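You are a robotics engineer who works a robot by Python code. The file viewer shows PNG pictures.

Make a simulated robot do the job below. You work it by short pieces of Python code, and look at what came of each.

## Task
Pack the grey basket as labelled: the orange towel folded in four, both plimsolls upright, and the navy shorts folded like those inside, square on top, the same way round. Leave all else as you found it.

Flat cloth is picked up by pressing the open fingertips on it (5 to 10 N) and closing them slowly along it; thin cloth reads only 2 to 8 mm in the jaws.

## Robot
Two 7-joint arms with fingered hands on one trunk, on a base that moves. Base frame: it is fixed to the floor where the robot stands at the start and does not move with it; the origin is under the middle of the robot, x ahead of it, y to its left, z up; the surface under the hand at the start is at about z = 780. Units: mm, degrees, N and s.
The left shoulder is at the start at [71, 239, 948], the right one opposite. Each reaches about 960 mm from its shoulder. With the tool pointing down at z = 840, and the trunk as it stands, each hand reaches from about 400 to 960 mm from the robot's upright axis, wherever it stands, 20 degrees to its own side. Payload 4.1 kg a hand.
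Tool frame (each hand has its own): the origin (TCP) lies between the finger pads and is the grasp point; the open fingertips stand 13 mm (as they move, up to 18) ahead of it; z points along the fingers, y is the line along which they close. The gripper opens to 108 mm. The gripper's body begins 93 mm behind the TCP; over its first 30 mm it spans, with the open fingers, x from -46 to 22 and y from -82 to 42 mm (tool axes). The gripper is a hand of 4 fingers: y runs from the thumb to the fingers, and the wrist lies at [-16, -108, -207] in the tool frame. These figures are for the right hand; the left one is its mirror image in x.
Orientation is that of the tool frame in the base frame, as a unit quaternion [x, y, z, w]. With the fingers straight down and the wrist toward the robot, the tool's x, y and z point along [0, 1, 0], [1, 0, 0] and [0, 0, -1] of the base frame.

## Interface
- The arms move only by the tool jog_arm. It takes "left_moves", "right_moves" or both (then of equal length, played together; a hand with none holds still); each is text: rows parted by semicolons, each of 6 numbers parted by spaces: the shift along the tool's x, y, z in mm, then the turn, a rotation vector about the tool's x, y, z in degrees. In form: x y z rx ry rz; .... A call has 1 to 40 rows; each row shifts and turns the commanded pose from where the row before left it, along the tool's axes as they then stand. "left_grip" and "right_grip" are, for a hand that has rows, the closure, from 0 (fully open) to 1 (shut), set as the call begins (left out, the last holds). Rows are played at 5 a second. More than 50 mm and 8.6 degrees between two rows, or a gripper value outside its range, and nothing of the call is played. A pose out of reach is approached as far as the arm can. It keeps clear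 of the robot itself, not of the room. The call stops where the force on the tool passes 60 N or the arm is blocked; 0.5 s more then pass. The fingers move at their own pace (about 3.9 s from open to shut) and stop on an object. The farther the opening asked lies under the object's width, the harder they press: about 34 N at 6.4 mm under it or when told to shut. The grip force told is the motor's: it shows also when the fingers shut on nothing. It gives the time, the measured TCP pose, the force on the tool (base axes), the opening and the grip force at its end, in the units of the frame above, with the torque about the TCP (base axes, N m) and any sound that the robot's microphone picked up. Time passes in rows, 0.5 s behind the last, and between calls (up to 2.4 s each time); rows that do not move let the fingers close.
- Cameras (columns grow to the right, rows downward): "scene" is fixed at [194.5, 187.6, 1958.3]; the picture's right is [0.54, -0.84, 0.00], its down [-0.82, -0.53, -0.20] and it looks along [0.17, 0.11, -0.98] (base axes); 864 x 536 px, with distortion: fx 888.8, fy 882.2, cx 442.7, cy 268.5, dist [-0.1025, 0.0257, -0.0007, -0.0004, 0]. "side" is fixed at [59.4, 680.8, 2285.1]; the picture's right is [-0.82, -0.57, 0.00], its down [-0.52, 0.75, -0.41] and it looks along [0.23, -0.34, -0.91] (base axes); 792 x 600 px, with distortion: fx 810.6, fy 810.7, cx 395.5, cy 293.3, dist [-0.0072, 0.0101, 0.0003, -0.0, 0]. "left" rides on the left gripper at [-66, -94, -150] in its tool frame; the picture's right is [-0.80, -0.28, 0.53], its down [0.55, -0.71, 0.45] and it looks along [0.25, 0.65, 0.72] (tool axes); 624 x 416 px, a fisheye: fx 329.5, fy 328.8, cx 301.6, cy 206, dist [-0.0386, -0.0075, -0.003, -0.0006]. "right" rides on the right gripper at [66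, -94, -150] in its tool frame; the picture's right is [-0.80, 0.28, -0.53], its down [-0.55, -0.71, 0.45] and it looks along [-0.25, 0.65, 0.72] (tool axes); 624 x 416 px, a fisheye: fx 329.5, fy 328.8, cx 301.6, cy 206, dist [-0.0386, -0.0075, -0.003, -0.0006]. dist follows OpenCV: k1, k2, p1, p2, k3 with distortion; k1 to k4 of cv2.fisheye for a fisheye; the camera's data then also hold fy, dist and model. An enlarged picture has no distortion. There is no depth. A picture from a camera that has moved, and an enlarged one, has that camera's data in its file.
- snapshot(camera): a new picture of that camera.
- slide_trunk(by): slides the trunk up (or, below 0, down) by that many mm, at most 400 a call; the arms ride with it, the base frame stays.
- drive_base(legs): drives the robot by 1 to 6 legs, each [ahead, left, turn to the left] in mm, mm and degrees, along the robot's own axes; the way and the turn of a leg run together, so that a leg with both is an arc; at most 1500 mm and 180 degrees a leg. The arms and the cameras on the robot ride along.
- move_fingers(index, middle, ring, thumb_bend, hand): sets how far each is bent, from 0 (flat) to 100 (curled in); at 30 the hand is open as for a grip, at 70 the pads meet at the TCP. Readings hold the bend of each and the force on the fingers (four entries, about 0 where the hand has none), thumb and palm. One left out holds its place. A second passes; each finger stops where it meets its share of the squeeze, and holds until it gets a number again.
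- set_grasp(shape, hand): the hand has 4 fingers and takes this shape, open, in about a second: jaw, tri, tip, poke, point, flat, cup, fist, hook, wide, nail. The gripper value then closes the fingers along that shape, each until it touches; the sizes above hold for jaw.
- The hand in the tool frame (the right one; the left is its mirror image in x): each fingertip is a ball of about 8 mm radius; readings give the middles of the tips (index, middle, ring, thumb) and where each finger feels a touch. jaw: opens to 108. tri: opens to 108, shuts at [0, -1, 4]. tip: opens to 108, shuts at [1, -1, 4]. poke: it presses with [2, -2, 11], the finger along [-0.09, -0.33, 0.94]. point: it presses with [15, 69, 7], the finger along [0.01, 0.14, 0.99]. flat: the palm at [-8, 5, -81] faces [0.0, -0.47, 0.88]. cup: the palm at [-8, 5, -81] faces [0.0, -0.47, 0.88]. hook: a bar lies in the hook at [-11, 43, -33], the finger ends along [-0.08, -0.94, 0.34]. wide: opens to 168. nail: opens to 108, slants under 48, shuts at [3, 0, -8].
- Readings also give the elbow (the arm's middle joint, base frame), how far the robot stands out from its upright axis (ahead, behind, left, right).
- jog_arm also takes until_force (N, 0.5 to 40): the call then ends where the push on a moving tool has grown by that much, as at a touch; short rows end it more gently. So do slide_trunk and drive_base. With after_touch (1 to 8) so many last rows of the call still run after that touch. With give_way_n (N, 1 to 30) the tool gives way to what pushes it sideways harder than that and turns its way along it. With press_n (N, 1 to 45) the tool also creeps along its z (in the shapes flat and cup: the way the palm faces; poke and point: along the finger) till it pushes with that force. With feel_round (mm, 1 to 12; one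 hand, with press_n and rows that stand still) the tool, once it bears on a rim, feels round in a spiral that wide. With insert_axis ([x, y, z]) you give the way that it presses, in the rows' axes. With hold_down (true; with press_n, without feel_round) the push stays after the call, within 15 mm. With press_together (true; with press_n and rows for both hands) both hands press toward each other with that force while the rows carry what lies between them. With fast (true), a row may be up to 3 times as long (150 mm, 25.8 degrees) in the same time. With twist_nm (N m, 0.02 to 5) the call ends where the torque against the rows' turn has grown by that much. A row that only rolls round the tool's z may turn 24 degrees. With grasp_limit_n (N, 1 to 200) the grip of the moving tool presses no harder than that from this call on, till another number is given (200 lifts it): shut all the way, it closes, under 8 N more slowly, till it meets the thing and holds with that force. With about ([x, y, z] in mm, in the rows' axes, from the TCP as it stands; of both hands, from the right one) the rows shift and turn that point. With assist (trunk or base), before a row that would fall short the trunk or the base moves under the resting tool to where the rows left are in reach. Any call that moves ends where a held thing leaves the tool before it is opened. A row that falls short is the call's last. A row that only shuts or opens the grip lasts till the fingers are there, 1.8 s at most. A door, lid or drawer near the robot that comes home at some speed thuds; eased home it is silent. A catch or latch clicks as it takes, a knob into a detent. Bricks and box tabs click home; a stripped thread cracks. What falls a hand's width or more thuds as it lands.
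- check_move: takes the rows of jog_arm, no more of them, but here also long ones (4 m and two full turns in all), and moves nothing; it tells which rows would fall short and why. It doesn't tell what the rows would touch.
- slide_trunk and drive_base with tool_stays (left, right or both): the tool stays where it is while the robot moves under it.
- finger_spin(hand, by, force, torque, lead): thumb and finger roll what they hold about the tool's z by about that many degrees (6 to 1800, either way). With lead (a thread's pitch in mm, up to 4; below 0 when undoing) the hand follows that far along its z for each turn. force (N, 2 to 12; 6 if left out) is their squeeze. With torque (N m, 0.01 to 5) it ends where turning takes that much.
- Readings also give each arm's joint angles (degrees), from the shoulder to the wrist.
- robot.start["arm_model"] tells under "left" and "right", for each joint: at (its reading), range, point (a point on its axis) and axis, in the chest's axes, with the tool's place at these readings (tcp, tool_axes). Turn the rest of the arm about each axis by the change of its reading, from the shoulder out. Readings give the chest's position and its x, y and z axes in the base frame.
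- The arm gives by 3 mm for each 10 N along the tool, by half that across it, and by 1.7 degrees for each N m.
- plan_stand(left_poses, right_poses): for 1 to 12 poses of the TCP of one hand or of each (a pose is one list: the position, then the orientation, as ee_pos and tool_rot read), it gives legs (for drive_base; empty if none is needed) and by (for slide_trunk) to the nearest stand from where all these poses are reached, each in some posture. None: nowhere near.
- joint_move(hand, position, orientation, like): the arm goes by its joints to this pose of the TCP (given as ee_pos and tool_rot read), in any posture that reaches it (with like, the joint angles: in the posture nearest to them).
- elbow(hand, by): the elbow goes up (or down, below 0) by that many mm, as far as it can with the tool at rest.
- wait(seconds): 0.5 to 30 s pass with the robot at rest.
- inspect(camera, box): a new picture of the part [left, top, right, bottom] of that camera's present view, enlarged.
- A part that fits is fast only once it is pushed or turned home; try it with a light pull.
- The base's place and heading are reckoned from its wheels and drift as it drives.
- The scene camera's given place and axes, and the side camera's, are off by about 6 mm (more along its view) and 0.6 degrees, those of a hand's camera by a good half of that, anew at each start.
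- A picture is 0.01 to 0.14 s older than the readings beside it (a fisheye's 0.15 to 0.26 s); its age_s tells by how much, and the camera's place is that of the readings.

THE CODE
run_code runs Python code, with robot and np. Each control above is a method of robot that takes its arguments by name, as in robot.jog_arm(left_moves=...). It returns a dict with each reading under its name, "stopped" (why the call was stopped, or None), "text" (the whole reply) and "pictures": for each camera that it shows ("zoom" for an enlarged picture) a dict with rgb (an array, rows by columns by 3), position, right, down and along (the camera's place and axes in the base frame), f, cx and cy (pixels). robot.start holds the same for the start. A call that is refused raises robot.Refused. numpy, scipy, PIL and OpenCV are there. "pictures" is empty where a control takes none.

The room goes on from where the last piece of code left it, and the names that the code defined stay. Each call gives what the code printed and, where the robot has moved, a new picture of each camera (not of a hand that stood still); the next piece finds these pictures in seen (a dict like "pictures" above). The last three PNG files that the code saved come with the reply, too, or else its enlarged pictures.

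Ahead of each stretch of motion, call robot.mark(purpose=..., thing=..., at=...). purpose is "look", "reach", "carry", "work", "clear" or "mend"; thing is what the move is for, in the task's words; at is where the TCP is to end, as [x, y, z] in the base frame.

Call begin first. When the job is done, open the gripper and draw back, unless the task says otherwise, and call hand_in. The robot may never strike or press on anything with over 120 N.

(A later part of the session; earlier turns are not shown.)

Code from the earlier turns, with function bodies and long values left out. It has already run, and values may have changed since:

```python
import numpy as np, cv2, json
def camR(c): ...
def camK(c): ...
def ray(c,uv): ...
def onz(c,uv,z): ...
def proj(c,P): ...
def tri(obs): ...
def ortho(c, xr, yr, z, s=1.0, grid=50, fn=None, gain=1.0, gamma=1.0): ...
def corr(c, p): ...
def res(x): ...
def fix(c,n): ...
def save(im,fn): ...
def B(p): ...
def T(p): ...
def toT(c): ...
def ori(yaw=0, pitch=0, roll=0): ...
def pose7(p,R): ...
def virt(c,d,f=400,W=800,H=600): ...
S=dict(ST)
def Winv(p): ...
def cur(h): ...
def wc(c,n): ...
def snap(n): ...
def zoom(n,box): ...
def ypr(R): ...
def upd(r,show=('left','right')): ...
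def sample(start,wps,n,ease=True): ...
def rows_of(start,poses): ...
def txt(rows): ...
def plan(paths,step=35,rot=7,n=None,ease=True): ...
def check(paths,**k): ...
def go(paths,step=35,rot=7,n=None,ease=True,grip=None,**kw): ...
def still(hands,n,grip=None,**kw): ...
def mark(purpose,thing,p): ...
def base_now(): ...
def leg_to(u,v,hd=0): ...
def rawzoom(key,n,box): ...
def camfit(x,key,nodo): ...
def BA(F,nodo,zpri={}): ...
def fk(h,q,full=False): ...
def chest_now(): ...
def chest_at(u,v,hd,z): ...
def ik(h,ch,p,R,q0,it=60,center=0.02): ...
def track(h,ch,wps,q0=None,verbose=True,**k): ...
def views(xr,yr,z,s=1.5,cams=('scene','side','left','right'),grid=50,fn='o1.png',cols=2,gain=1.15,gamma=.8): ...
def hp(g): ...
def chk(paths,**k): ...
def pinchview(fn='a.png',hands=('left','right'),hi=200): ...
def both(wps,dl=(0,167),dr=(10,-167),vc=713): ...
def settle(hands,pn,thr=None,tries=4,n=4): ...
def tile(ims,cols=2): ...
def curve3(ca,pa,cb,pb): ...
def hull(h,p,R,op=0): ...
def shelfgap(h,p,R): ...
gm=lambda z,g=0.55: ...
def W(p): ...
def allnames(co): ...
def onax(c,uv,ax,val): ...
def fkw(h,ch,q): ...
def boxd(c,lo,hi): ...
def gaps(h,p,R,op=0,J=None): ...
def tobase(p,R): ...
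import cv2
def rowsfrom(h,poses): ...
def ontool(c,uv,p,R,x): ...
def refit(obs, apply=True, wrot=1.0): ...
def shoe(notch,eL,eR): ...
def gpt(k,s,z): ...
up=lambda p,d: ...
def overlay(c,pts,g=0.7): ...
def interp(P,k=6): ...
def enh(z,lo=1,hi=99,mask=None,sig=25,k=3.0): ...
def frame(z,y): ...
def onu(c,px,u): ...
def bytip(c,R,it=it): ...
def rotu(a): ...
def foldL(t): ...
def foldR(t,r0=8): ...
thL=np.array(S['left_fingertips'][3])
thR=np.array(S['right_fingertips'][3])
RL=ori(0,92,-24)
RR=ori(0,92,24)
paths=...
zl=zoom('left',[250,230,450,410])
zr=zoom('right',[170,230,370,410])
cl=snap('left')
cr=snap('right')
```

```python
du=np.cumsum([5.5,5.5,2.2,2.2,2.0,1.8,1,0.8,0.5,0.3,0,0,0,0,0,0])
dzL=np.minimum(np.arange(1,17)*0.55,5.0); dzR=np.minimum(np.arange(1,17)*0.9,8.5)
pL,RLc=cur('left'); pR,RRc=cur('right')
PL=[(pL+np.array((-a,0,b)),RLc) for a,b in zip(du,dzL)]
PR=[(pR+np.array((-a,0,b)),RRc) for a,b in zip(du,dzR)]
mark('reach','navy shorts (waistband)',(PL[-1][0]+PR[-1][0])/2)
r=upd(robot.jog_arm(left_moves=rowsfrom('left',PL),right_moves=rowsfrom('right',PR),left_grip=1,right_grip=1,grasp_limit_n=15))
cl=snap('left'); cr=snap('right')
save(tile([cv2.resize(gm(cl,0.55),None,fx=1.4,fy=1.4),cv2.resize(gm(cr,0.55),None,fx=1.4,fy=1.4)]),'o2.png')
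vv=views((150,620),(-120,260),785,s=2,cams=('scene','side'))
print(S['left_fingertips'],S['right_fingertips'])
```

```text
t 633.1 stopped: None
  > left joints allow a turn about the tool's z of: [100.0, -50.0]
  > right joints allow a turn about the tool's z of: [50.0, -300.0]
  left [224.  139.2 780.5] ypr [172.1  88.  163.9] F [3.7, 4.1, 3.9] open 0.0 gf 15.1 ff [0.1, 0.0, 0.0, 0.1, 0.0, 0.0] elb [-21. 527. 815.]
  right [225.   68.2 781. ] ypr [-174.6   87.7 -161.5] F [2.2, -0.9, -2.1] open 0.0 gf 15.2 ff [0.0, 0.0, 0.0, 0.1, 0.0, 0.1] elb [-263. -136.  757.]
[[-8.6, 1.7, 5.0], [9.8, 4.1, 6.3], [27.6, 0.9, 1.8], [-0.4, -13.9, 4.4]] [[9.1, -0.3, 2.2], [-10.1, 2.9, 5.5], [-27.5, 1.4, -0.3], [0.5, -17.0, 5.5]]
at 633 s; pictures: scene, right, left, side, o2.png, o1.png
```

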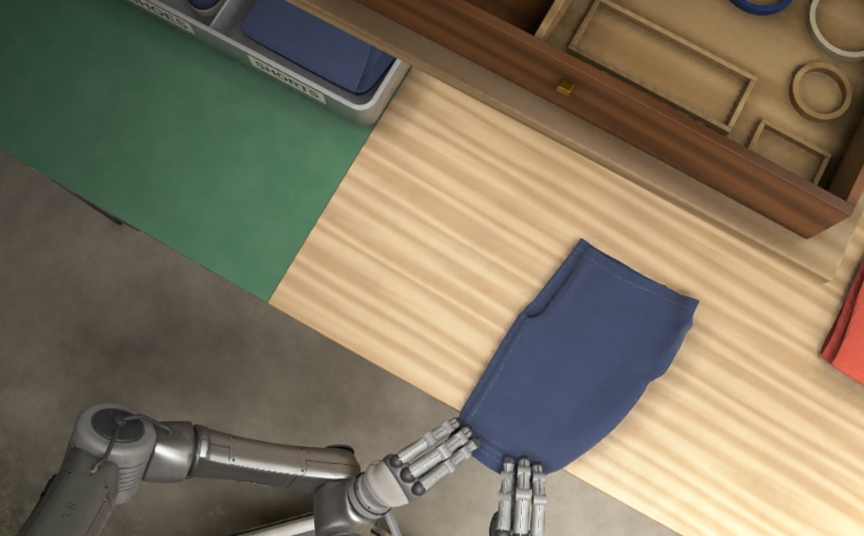

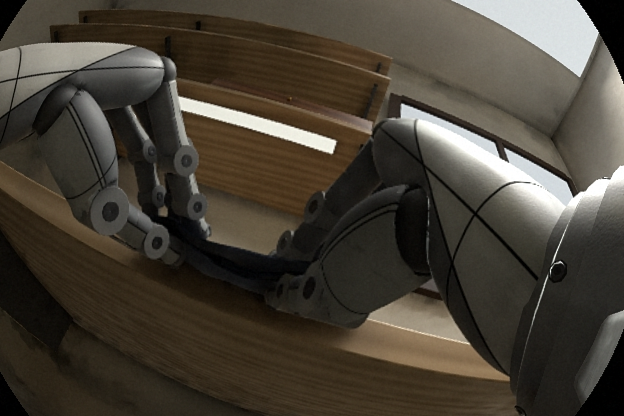

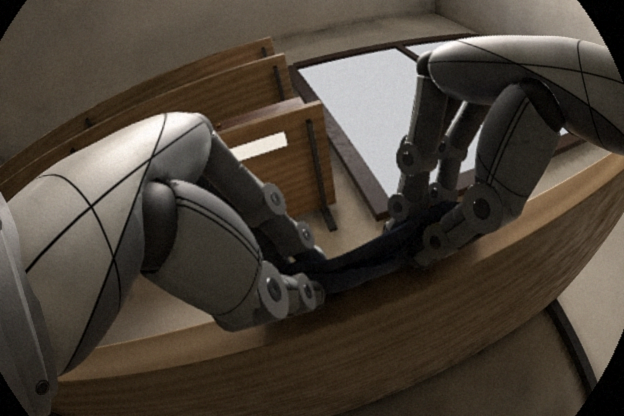

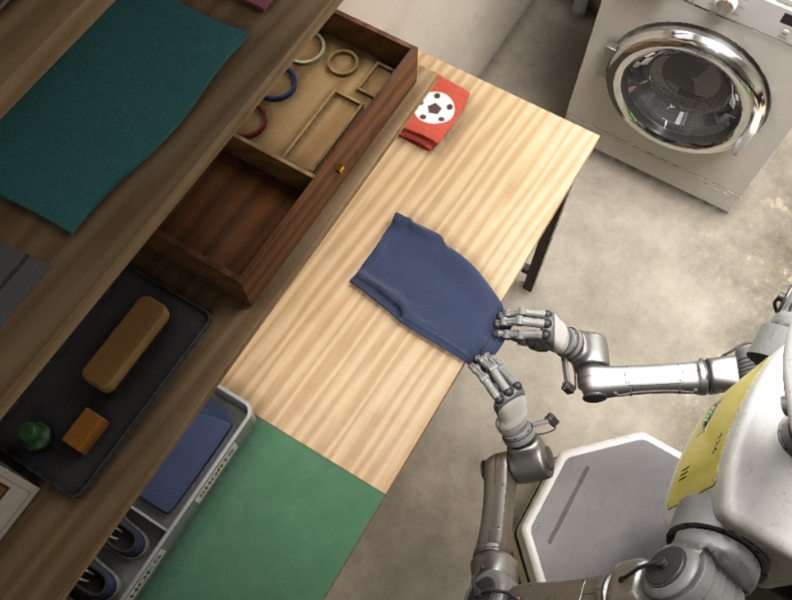

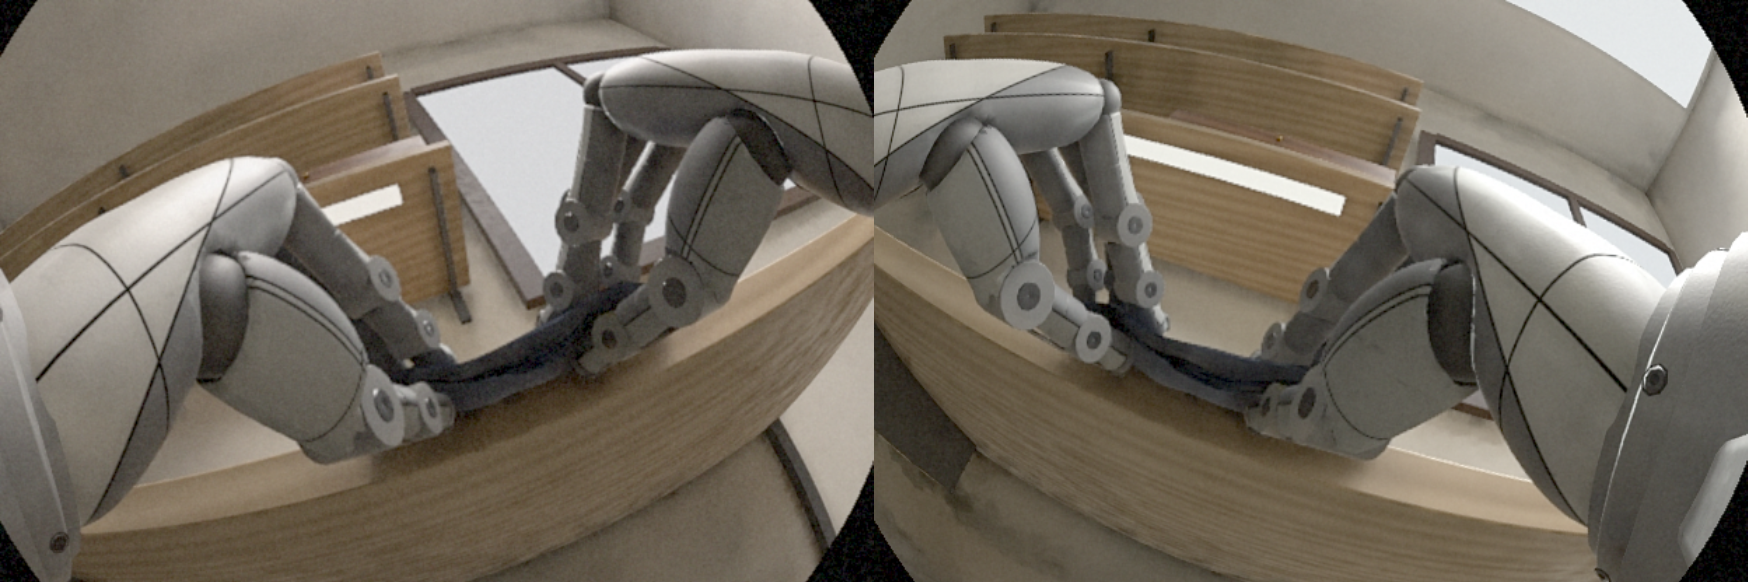

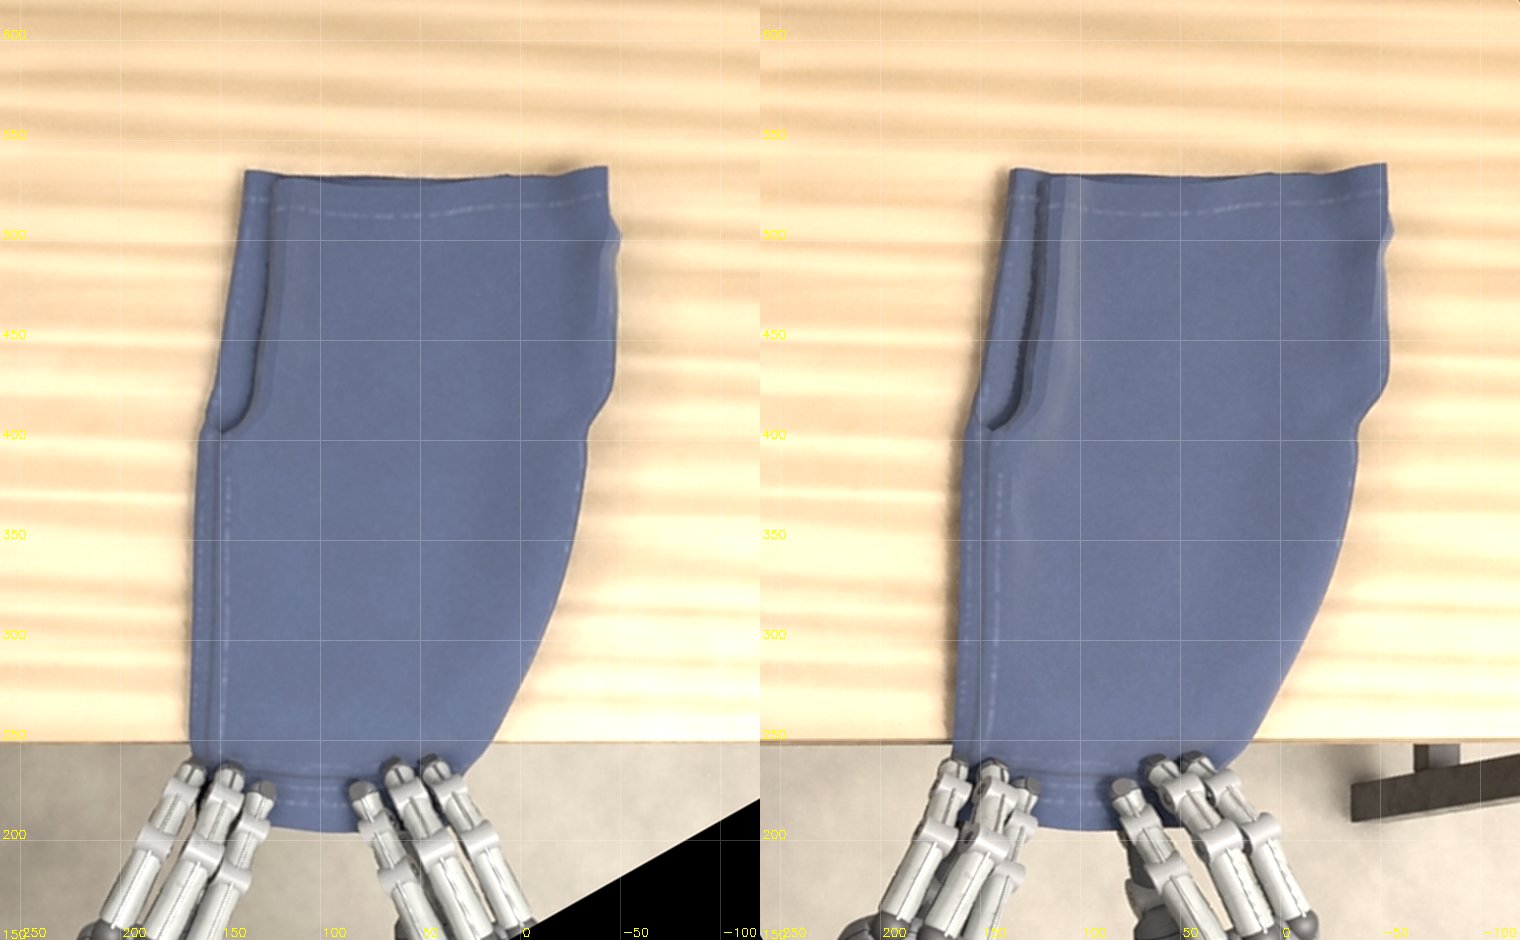

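```python
zl=zoom('left',(260,170,500,330)); zr=zoom('right',(130,170,370,330))
save(tile([gm(zl,0.45),gm(zr,0.45)]),'o2.png')
vL,vR=139.2,68.2
def both(u,z,pit,ro=24,dv=0): return ((np.array((u,vL+dv,z)),ori(0,pit,-ro)),(np.array((u+1,vR+dv,z)),ori(0,pit,ro)))
seq1=[both(212,806,84),both(188,858,62),both(165,910,44),both(155,940,33)]
seq2=[both(215,962,10),both(295,925,-18),both(355,865,-36),both(378,818,-42)]
chk({'left':[s[0] for s in seq1],'right':[s[1] for s in seq1]},step=18,rot=5)
chk({'left':[s[0] for s in seq1+seq2],'right':[s[1] for s in seq1+seq2]},step=25,rot=7)
for i,h in enumerate(('left','right')):
    print(h); _=track(h,chest_now(),[s[i] for s in seq1+seq2])
```

```text
15 rows: ['right hand would fall short: row 12, 13, 14, 15 (row 12: joint 4 at its end (1 is at the shoulder); short by 10.0 mm and 3.0 degrees; the last pose is in reach with the trunk moved by 100.0 mm; with assist the robot looks for a place from which the rows are in reach)']
26 rows: ['right hand would fall short: row 10, 11, 12, 13, 14, 15, 16, 17, 18, 19, 20 (row 10: joint 4 at its end (1 is at the shoulder); short by 7.0 mm and 2.0 degrees; another posture of the arm reaches the last pose; with assist the robot looks for a place from which the rows are in reach)']
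left
    [212.  139.2 806. ] q [  26.   28.  -79.   90. -103.  -73.  132.] err 0.0 mg 40 elb [-34. 550. 819.]
    [188.  139.2 858. ] q [ 18.  29. -73. 116. -77. -61. 105.] err 0.0 mg 28 elb [-80. 562. 804.]
    [165.  139.2 910. ] q [ 16.  21. -69. 135. -48. -73.  76.] err 0.0 mg 9 elb [-88. 512. 782.]
    [155.  139.2 940. ] q [ 18.  10. -64. 143. -35. -90.  62.] err 0.0 mg 1 elb [-74. 444. 774.]
    [215.  139.2 962. ] q [  33.    2.  -40.  137.   -1. -113.   61.] err 0.0 mg 2 elb [ 18. 379. 821.]
    [295.  139.2 925. ] q [  46.   11.  -29.  115.   38. -111.   75.] err 0.0 mg 4 elb [ 96. 427. 891.]
    [355.  139.2 865. ] q [  55.   16.  -33.   89.   57. -101.   73.] err 0.0 mg 14 elb [132. 440. 942.]
    [378.  139.2 818. ] q [ 59.  16. -40.  74.  65. -93.  68.] err 0.0 mg 22 elb [145. 435. 965.]
right
    [213.   68.2 806. ] q [-16.  13. -32. 110.  13.  32.  -9.] err 0.0 mg 34 elb [-301. -132.  761.]
    [189.   68.2 858. ] q [-25.   3. -27. 135.   7. -11.  -2.] err 0.0 mg 9 elb [-351.  -67.  770.]
    [166.   68.2 910. ] q [-15.  10. -35. 144. -17. -49.  30.] err 58.8 mg 0 elb [-290. -113.  756.]
    [156.   68.2 940. ] q [ -4.   9. -36. 144. -13. -78.  33.] err 153.1 mg 0 elb [-213. -112.  749.]
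    [216.   68.2 962. ] q [  26.    6.  -18.  144.   12. -115.   45.] err 31.0 mg 0 elb [-14. -84. 800.]
    [296.   68.2 925. ] q [  41.   29.  -22.  123.   52. -108.   72.] err 0.0 mg 7 elb [  69. -210.  902.]
    [356.   68.2 865. ] q [ 51.  32. -32.  95.  68. -99.  68.] err 0.0 mg 16 elb [ 109. -210.  956.]
    [379.   68.2 818. ] q [ 55.  32. -40.  81.  74. -92.  63.] err 0.0 mg 23 elb [ 125. -198.  975.]
at 633 s; pictures: scene, side, o2.png
```

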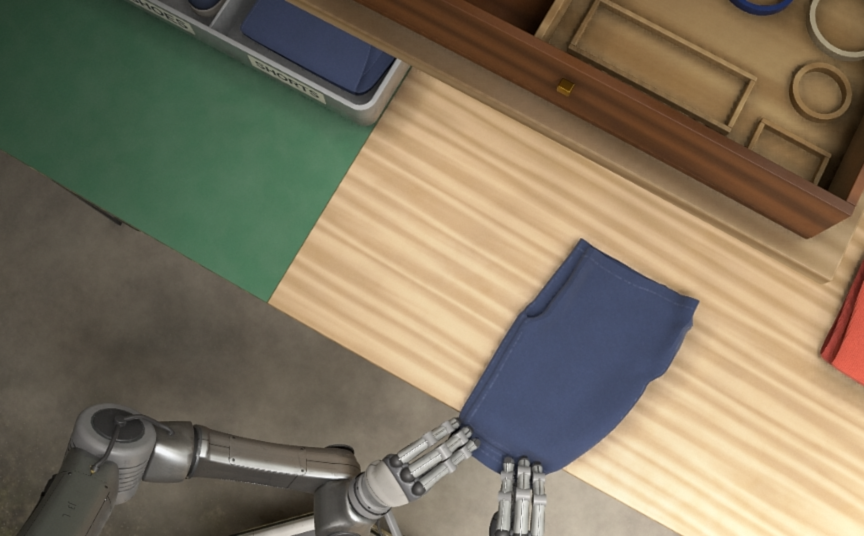

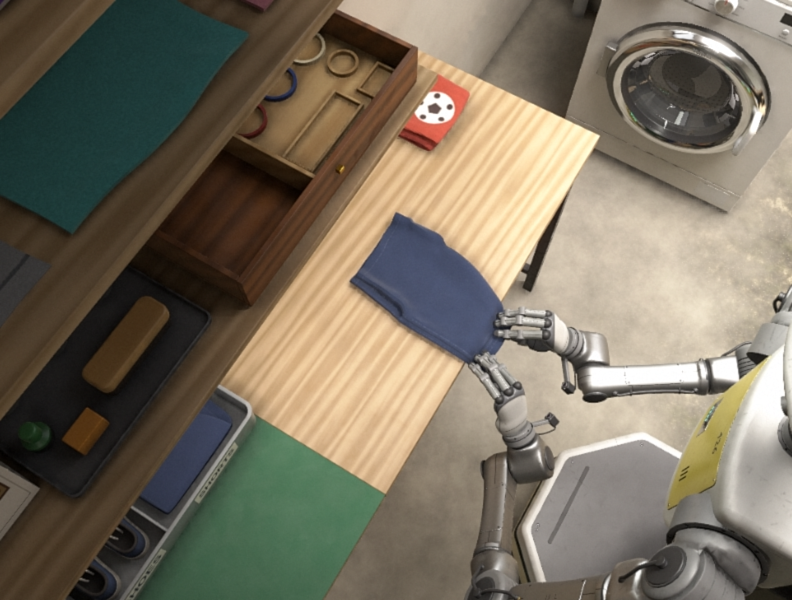

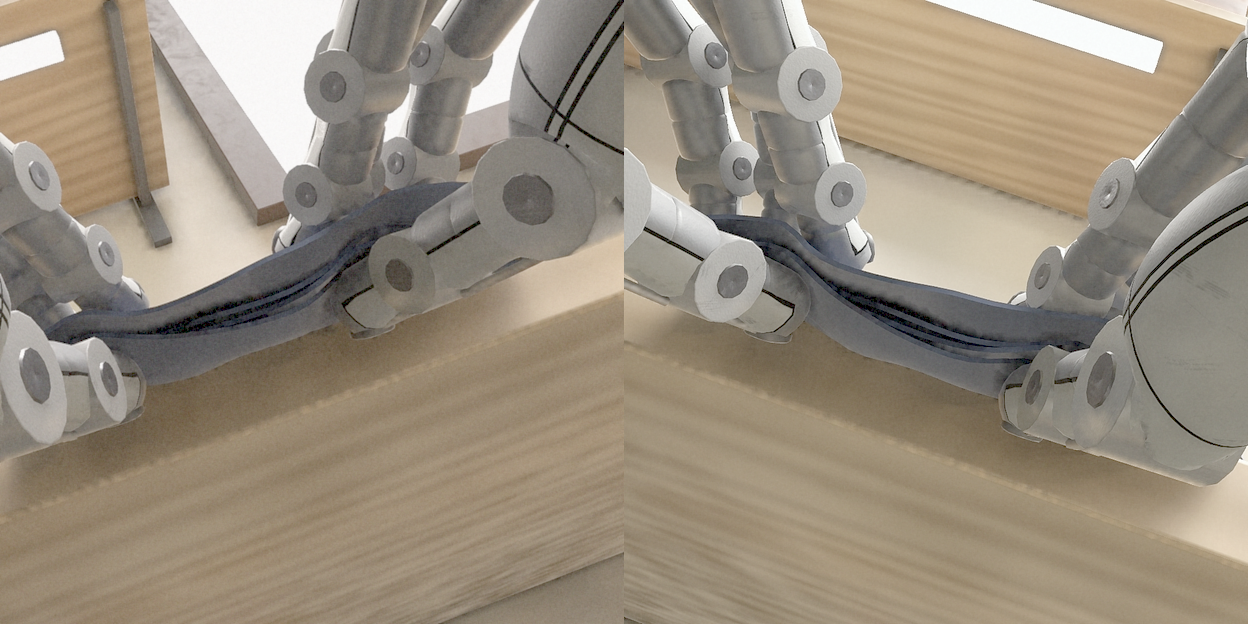

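```python
ch=chest_now(); print(ch)
seqA=[both(205,792,80),both(165,806,60)]
chk({'left':[s[0] for s in seqA],'right':[s[1] for s in seqA]},step=14,rot=5)
seqB=[both(165,946,60),both(215,960,42),both(262,945,18),both(305,918,-8),both(355,865,-30),both(378,818,-38)]
import copy
for i,h in enumerate(('left','right')):
    print(h); o=track(h,ch,[s[i] for s in seqA])
    ch2=(np.array(ch[0],float)+np.array((0,0,140)),ch[1])
    _=track(h,ch2,[s[i] for s in seqB],q0=o[-1][0])
```

```text
(array([-280.5,  172.9, 1130.8]), array([[ 1.,  0.,  0.],
       [-0.,  1., -0.],
       [-0.,  0.,  1.]]))
9 rows: ['every row is in reach']
left
    [205.  139.2 792. ] q [  24.   28.  -80.   91. -101.  -72.  132.] err 0.0 mg 40 elb [-45. 551. 814.]
    [165.  139.2 806. ] q [ 15.  29. -76. 111. -82. -62. 112.] err 0.0 mg 33 elb [-104.  565.  797.]
    [165.  139.2 946. ] q [ 13.  29. -74. 111. -83. -60. 112.] err 0.0 mg 33 elb [-112.  564.  934.]
    [215.  139.2 960. ] q [ 16.  25. -67. 119. -50. -60.  91.] err 0.0 mg 25 elb [-90. 542. 931.]
    [262.  139.2 945. ] q [ 26.  23. -59. 121. -12. -73.  81.] err 0.0 mg 23 elb [-23. 522. 954.]
    [305.  139.2 918. ] q [ 37.  23. -51. 111.  24. -81.  79.] err 0.0 mg 33 elb [ 48. 506. 999.]
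    [355.  139.2 865. ] q [ 48.  19. -49.  85.  51. -79.  71.] err 0.0 mg 36 elb [ 101.  469. 1045.]
    [378.  139.2 818. ] q [ 53.  14. -51.  64.  61. -74.  62.] err 0.0 mg 37 elb [ 121.  428. 1065.]
right
    [206.   68.2 792. ] q [-18.  12. -31. 111.  13.  29.  -9.] err 0.0 mg 33 elb [-314. -129.  764.]
    [166.   68.2 806. ] q [-29.   6. -29. 130.  10.  -3.  -5.] err 0.0 mg 14 elb [-381.  -79.  783.]
    [166.   68.2 946. ] q [-29.   6. -29. 130.   7.  -3.  -2.] err 0.0 mg 14 elb [-381.  -80.  922.]
    [216.   68.2 960. ] q [-17.  -0. -24. 134.  -0. -37.  12.] err 0.0 mg 10 elb [-299.  -51.  896.]
    [263.   68.2 945. ] q [  2.   3. -20. 130.   3. -72.  28.] err 0.0 mg 14 elb [-169.  -75.  889.]
    [306.   68.2 918. ] q [ 20.   8. -16. 115.  19. -94.  40.] err 0.0 mg 21 elb [ -49. -101.  923.]
    [356.   68.2 865. ] q [ 34.  12. -16.  88.  36. -98.  45.] err 0.0 mg 17 elb [  37. -112.  977.]
    [379.   68.2 818. ] q [ 41.  13. -21.  68.  43. -91.  43.] err 0.0 mg 24 elb [  73. -108. 1009.]
at 633 s; pictures: scene, side
```

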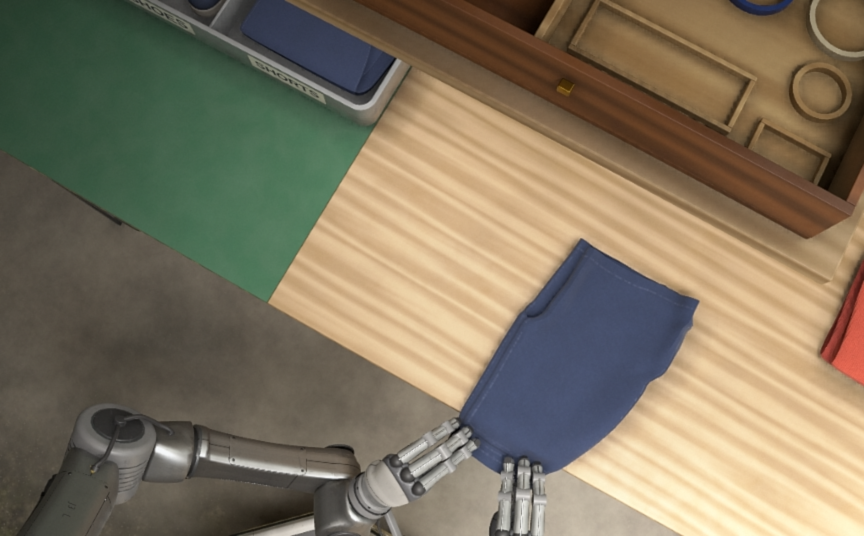

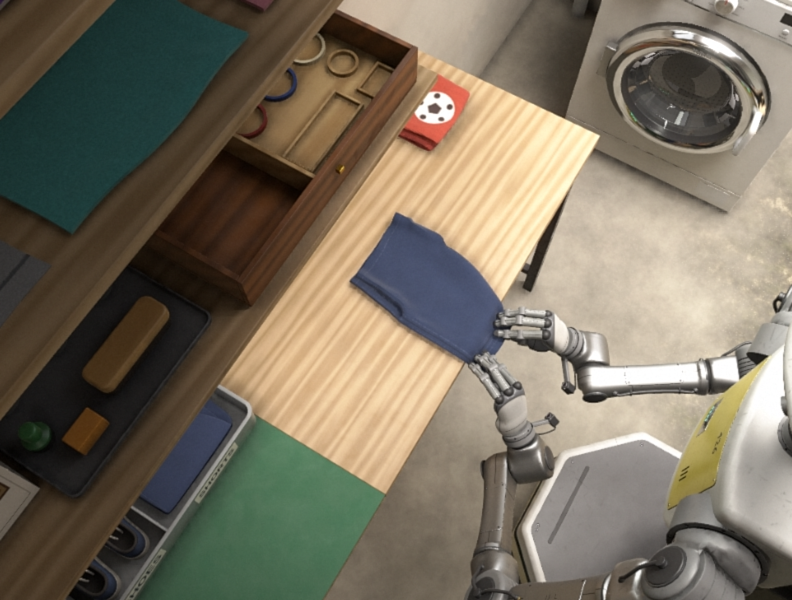

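```python
mark('work','navy shorts (cross fold)',(165,104,936))
r=go({'left':[s[0] for s in seqA],'right':[s[1] for s in seqA]},step=12,rot=5)
if r['stopped'] is None:
    r=upd(robot.slide_trunk(by=125))
vv=views((120,590),(-120,260),785,s=2,cams=('scene','side'))
cl=snap('left'); cr=snap('right')
save(tile([cv2.resize(gm(cl,0.55),None,fx=1.4,fy=1.4),cv2.resize(gm(cr,0.55),None,fx=1.4,fy=1.4)]),'o2.png')
```

```text
t 635.4 stopped: None
  > left joints allow a turn about the tool's z of: [180.0, -80.0]
  > right joints allow a turn about the tool's z of: [10.0, -180.0]
  left [164.6 138.8 806. ] ypr [  0.2  59.6 -24.3] F [1.6, 3.7, 3.0] open 0.0 gf 15.4 ff [0.0, 0.0, 0.1, 0.0, 0.0, 0.0] elb [-87. 567. 801.]
  right [166.1  67.7 805.5] ypr [ 0.3 59.6 23.7] F [2.7, -1.8, -2.8] open 0.0 gf 14.8 ff [0.0, 0.1, 0.1, 0.1, 0.1, 0.0] elb [-382.  -79.  784.]
t 637.5 stopped: None
  left [164.5 139.5 930.9] ypr [  0.2  59.7 -24.2] F [1.5, 2.1, 2.0] open 0.0 gf 15.1 ff [0.1, 0.0, 0.0, 0.1, 0.0, 0.0] elb [-86. 568. 928.]
  right [166.7  67.9 930.5] ypr [ 0.2 59.7 23.8] F [2.3, -2.2, -3.6] open 0.0 gf 15.0 ff [0.1, 0.0, 0.0, 0.0, 0.0, 0.1] elb [-382.  -79.  910.]
at 638 s; pictures: scene, right, left, side, o1.png, o2.png
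```

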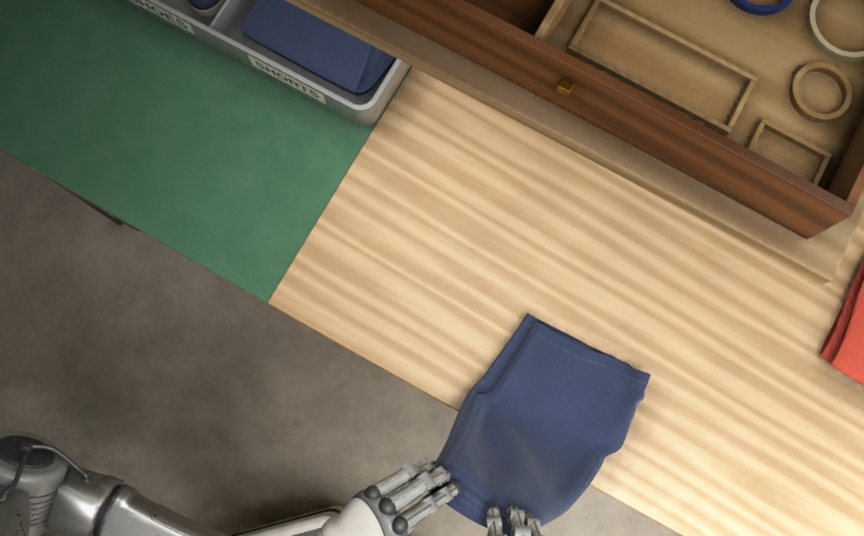

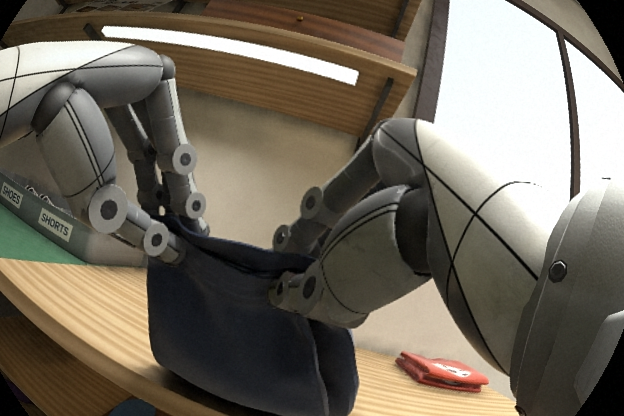

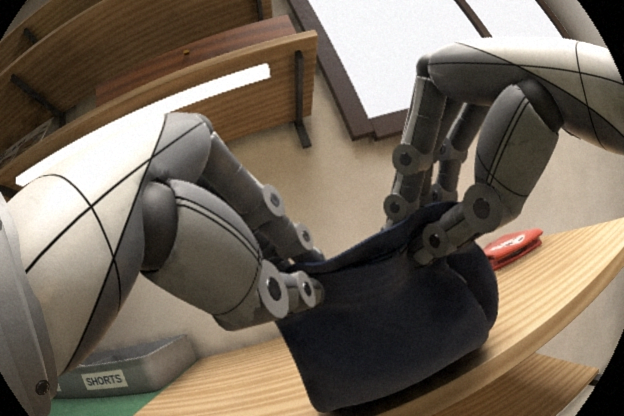

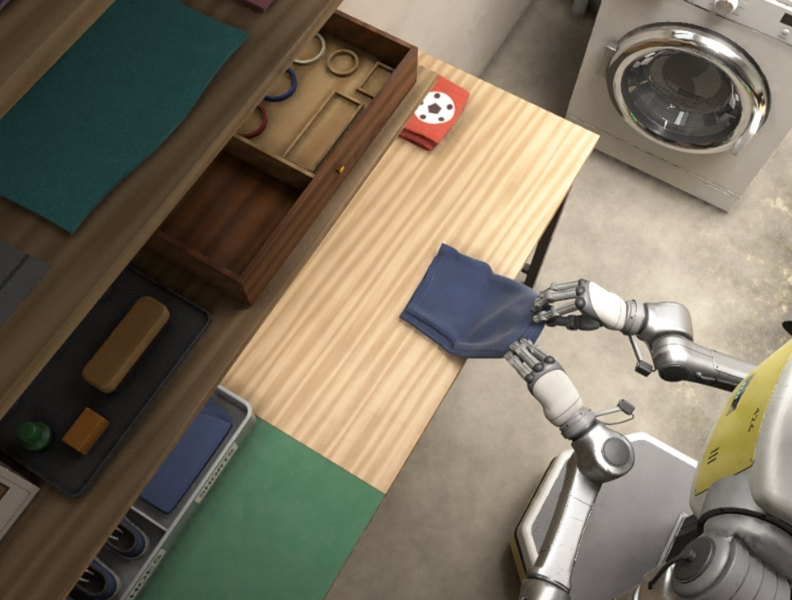

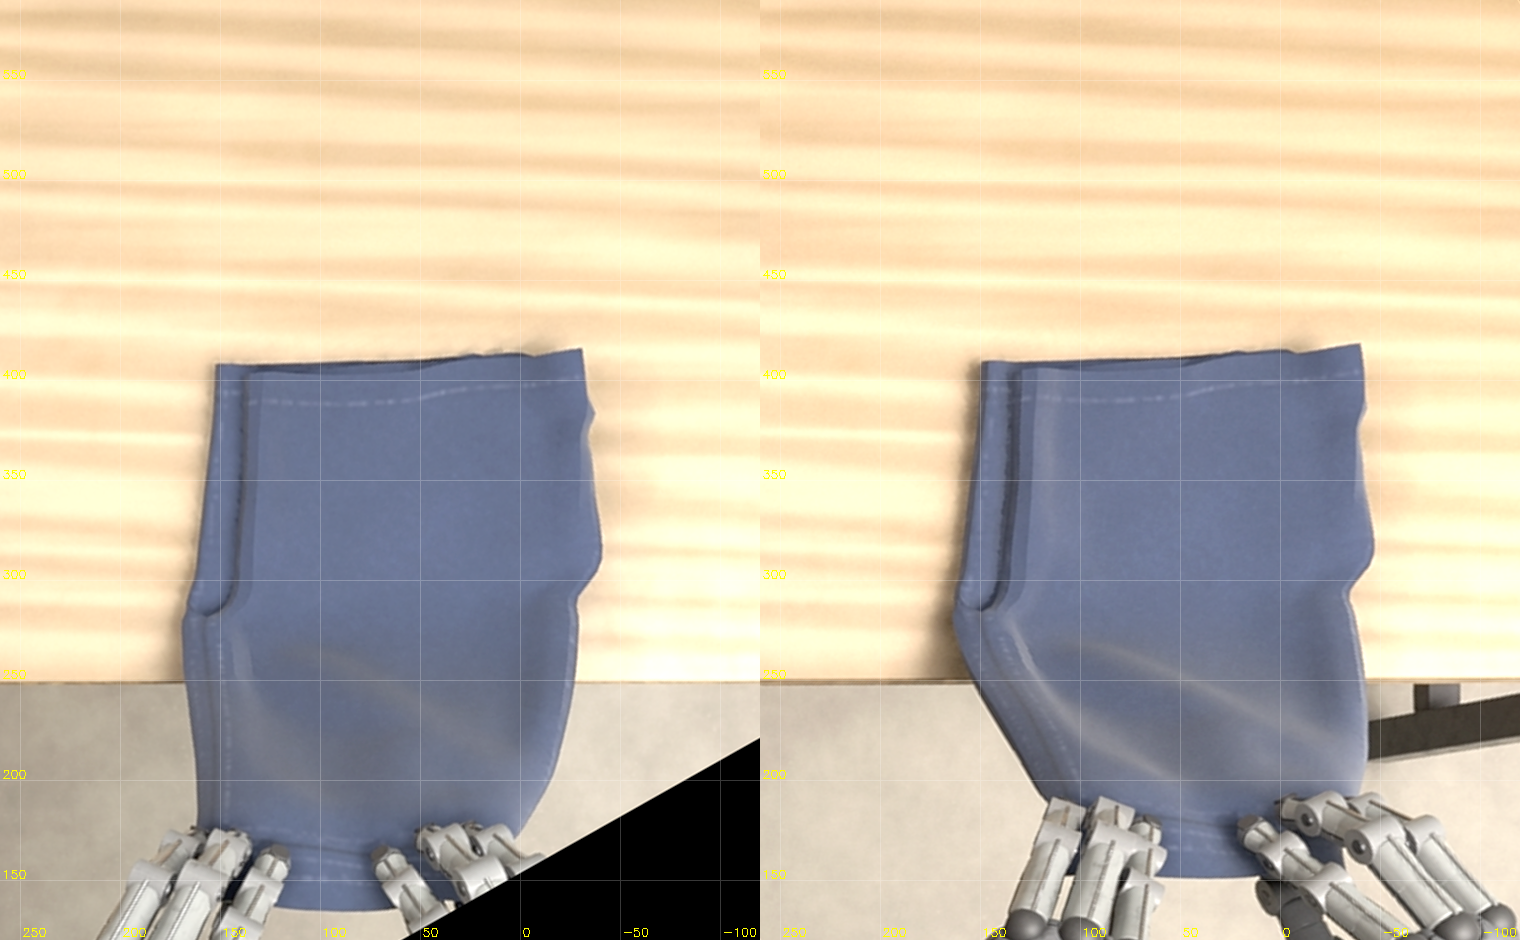

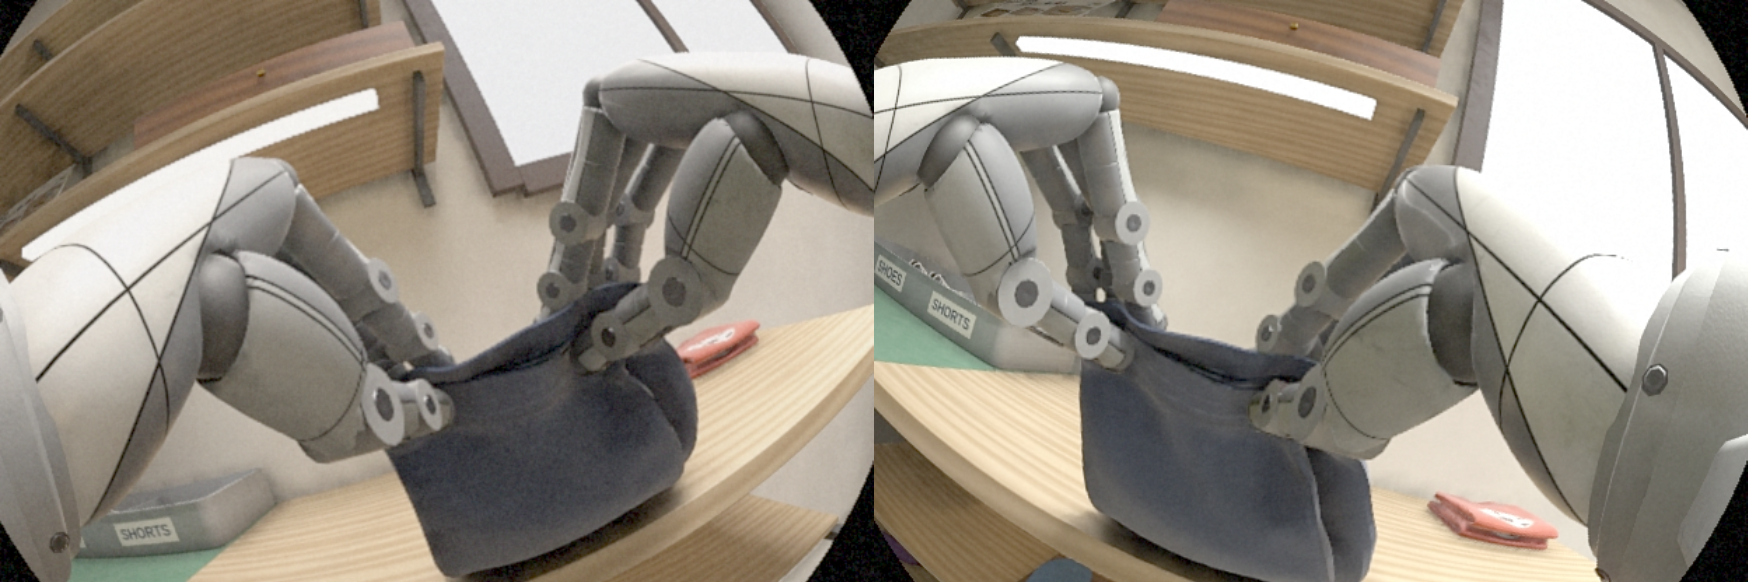

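```python
mark('work','navy shorts (cross fold)',(165,104,974))
r=upd(robot.slide_trunk(by=43))
vv=views((120,590),(-120,260),785,s=2,cams=('scene','side'))
cl=snap('left'); cr=snap('right')
save(tile([cv2.resize(gm(cl,0.55),None,fx=1.4,fy=1.4),cv2.resize(gm(cr,0.55),None,fx=1.4,fy=1.4)]),'o2.png')
```

```text
t 638.7 stopped: None
  left [164.5 139.5 973.4] ypr [  0.1  59.7 -24.2] F [1.1, 3.0, 4.3] open 0.0 gf 15.1 ff [0.0, 0.0, 0.0, 0.0, 0.0, 0.0] elb [-86. 568. 971.]
  right [166.7  68.4 972.9] ypr [ 0.2 59.7 23.8] F [1.7, -1.1, -2.2] open 0.0 gf 14.7 ff [0.0, 0.1, 0.1, 0.0, 0.0, 0.1] elb [-382.  -79.  952.]
at 639 s; pictures: scene, right, left, side, o1.png, o2.png
```

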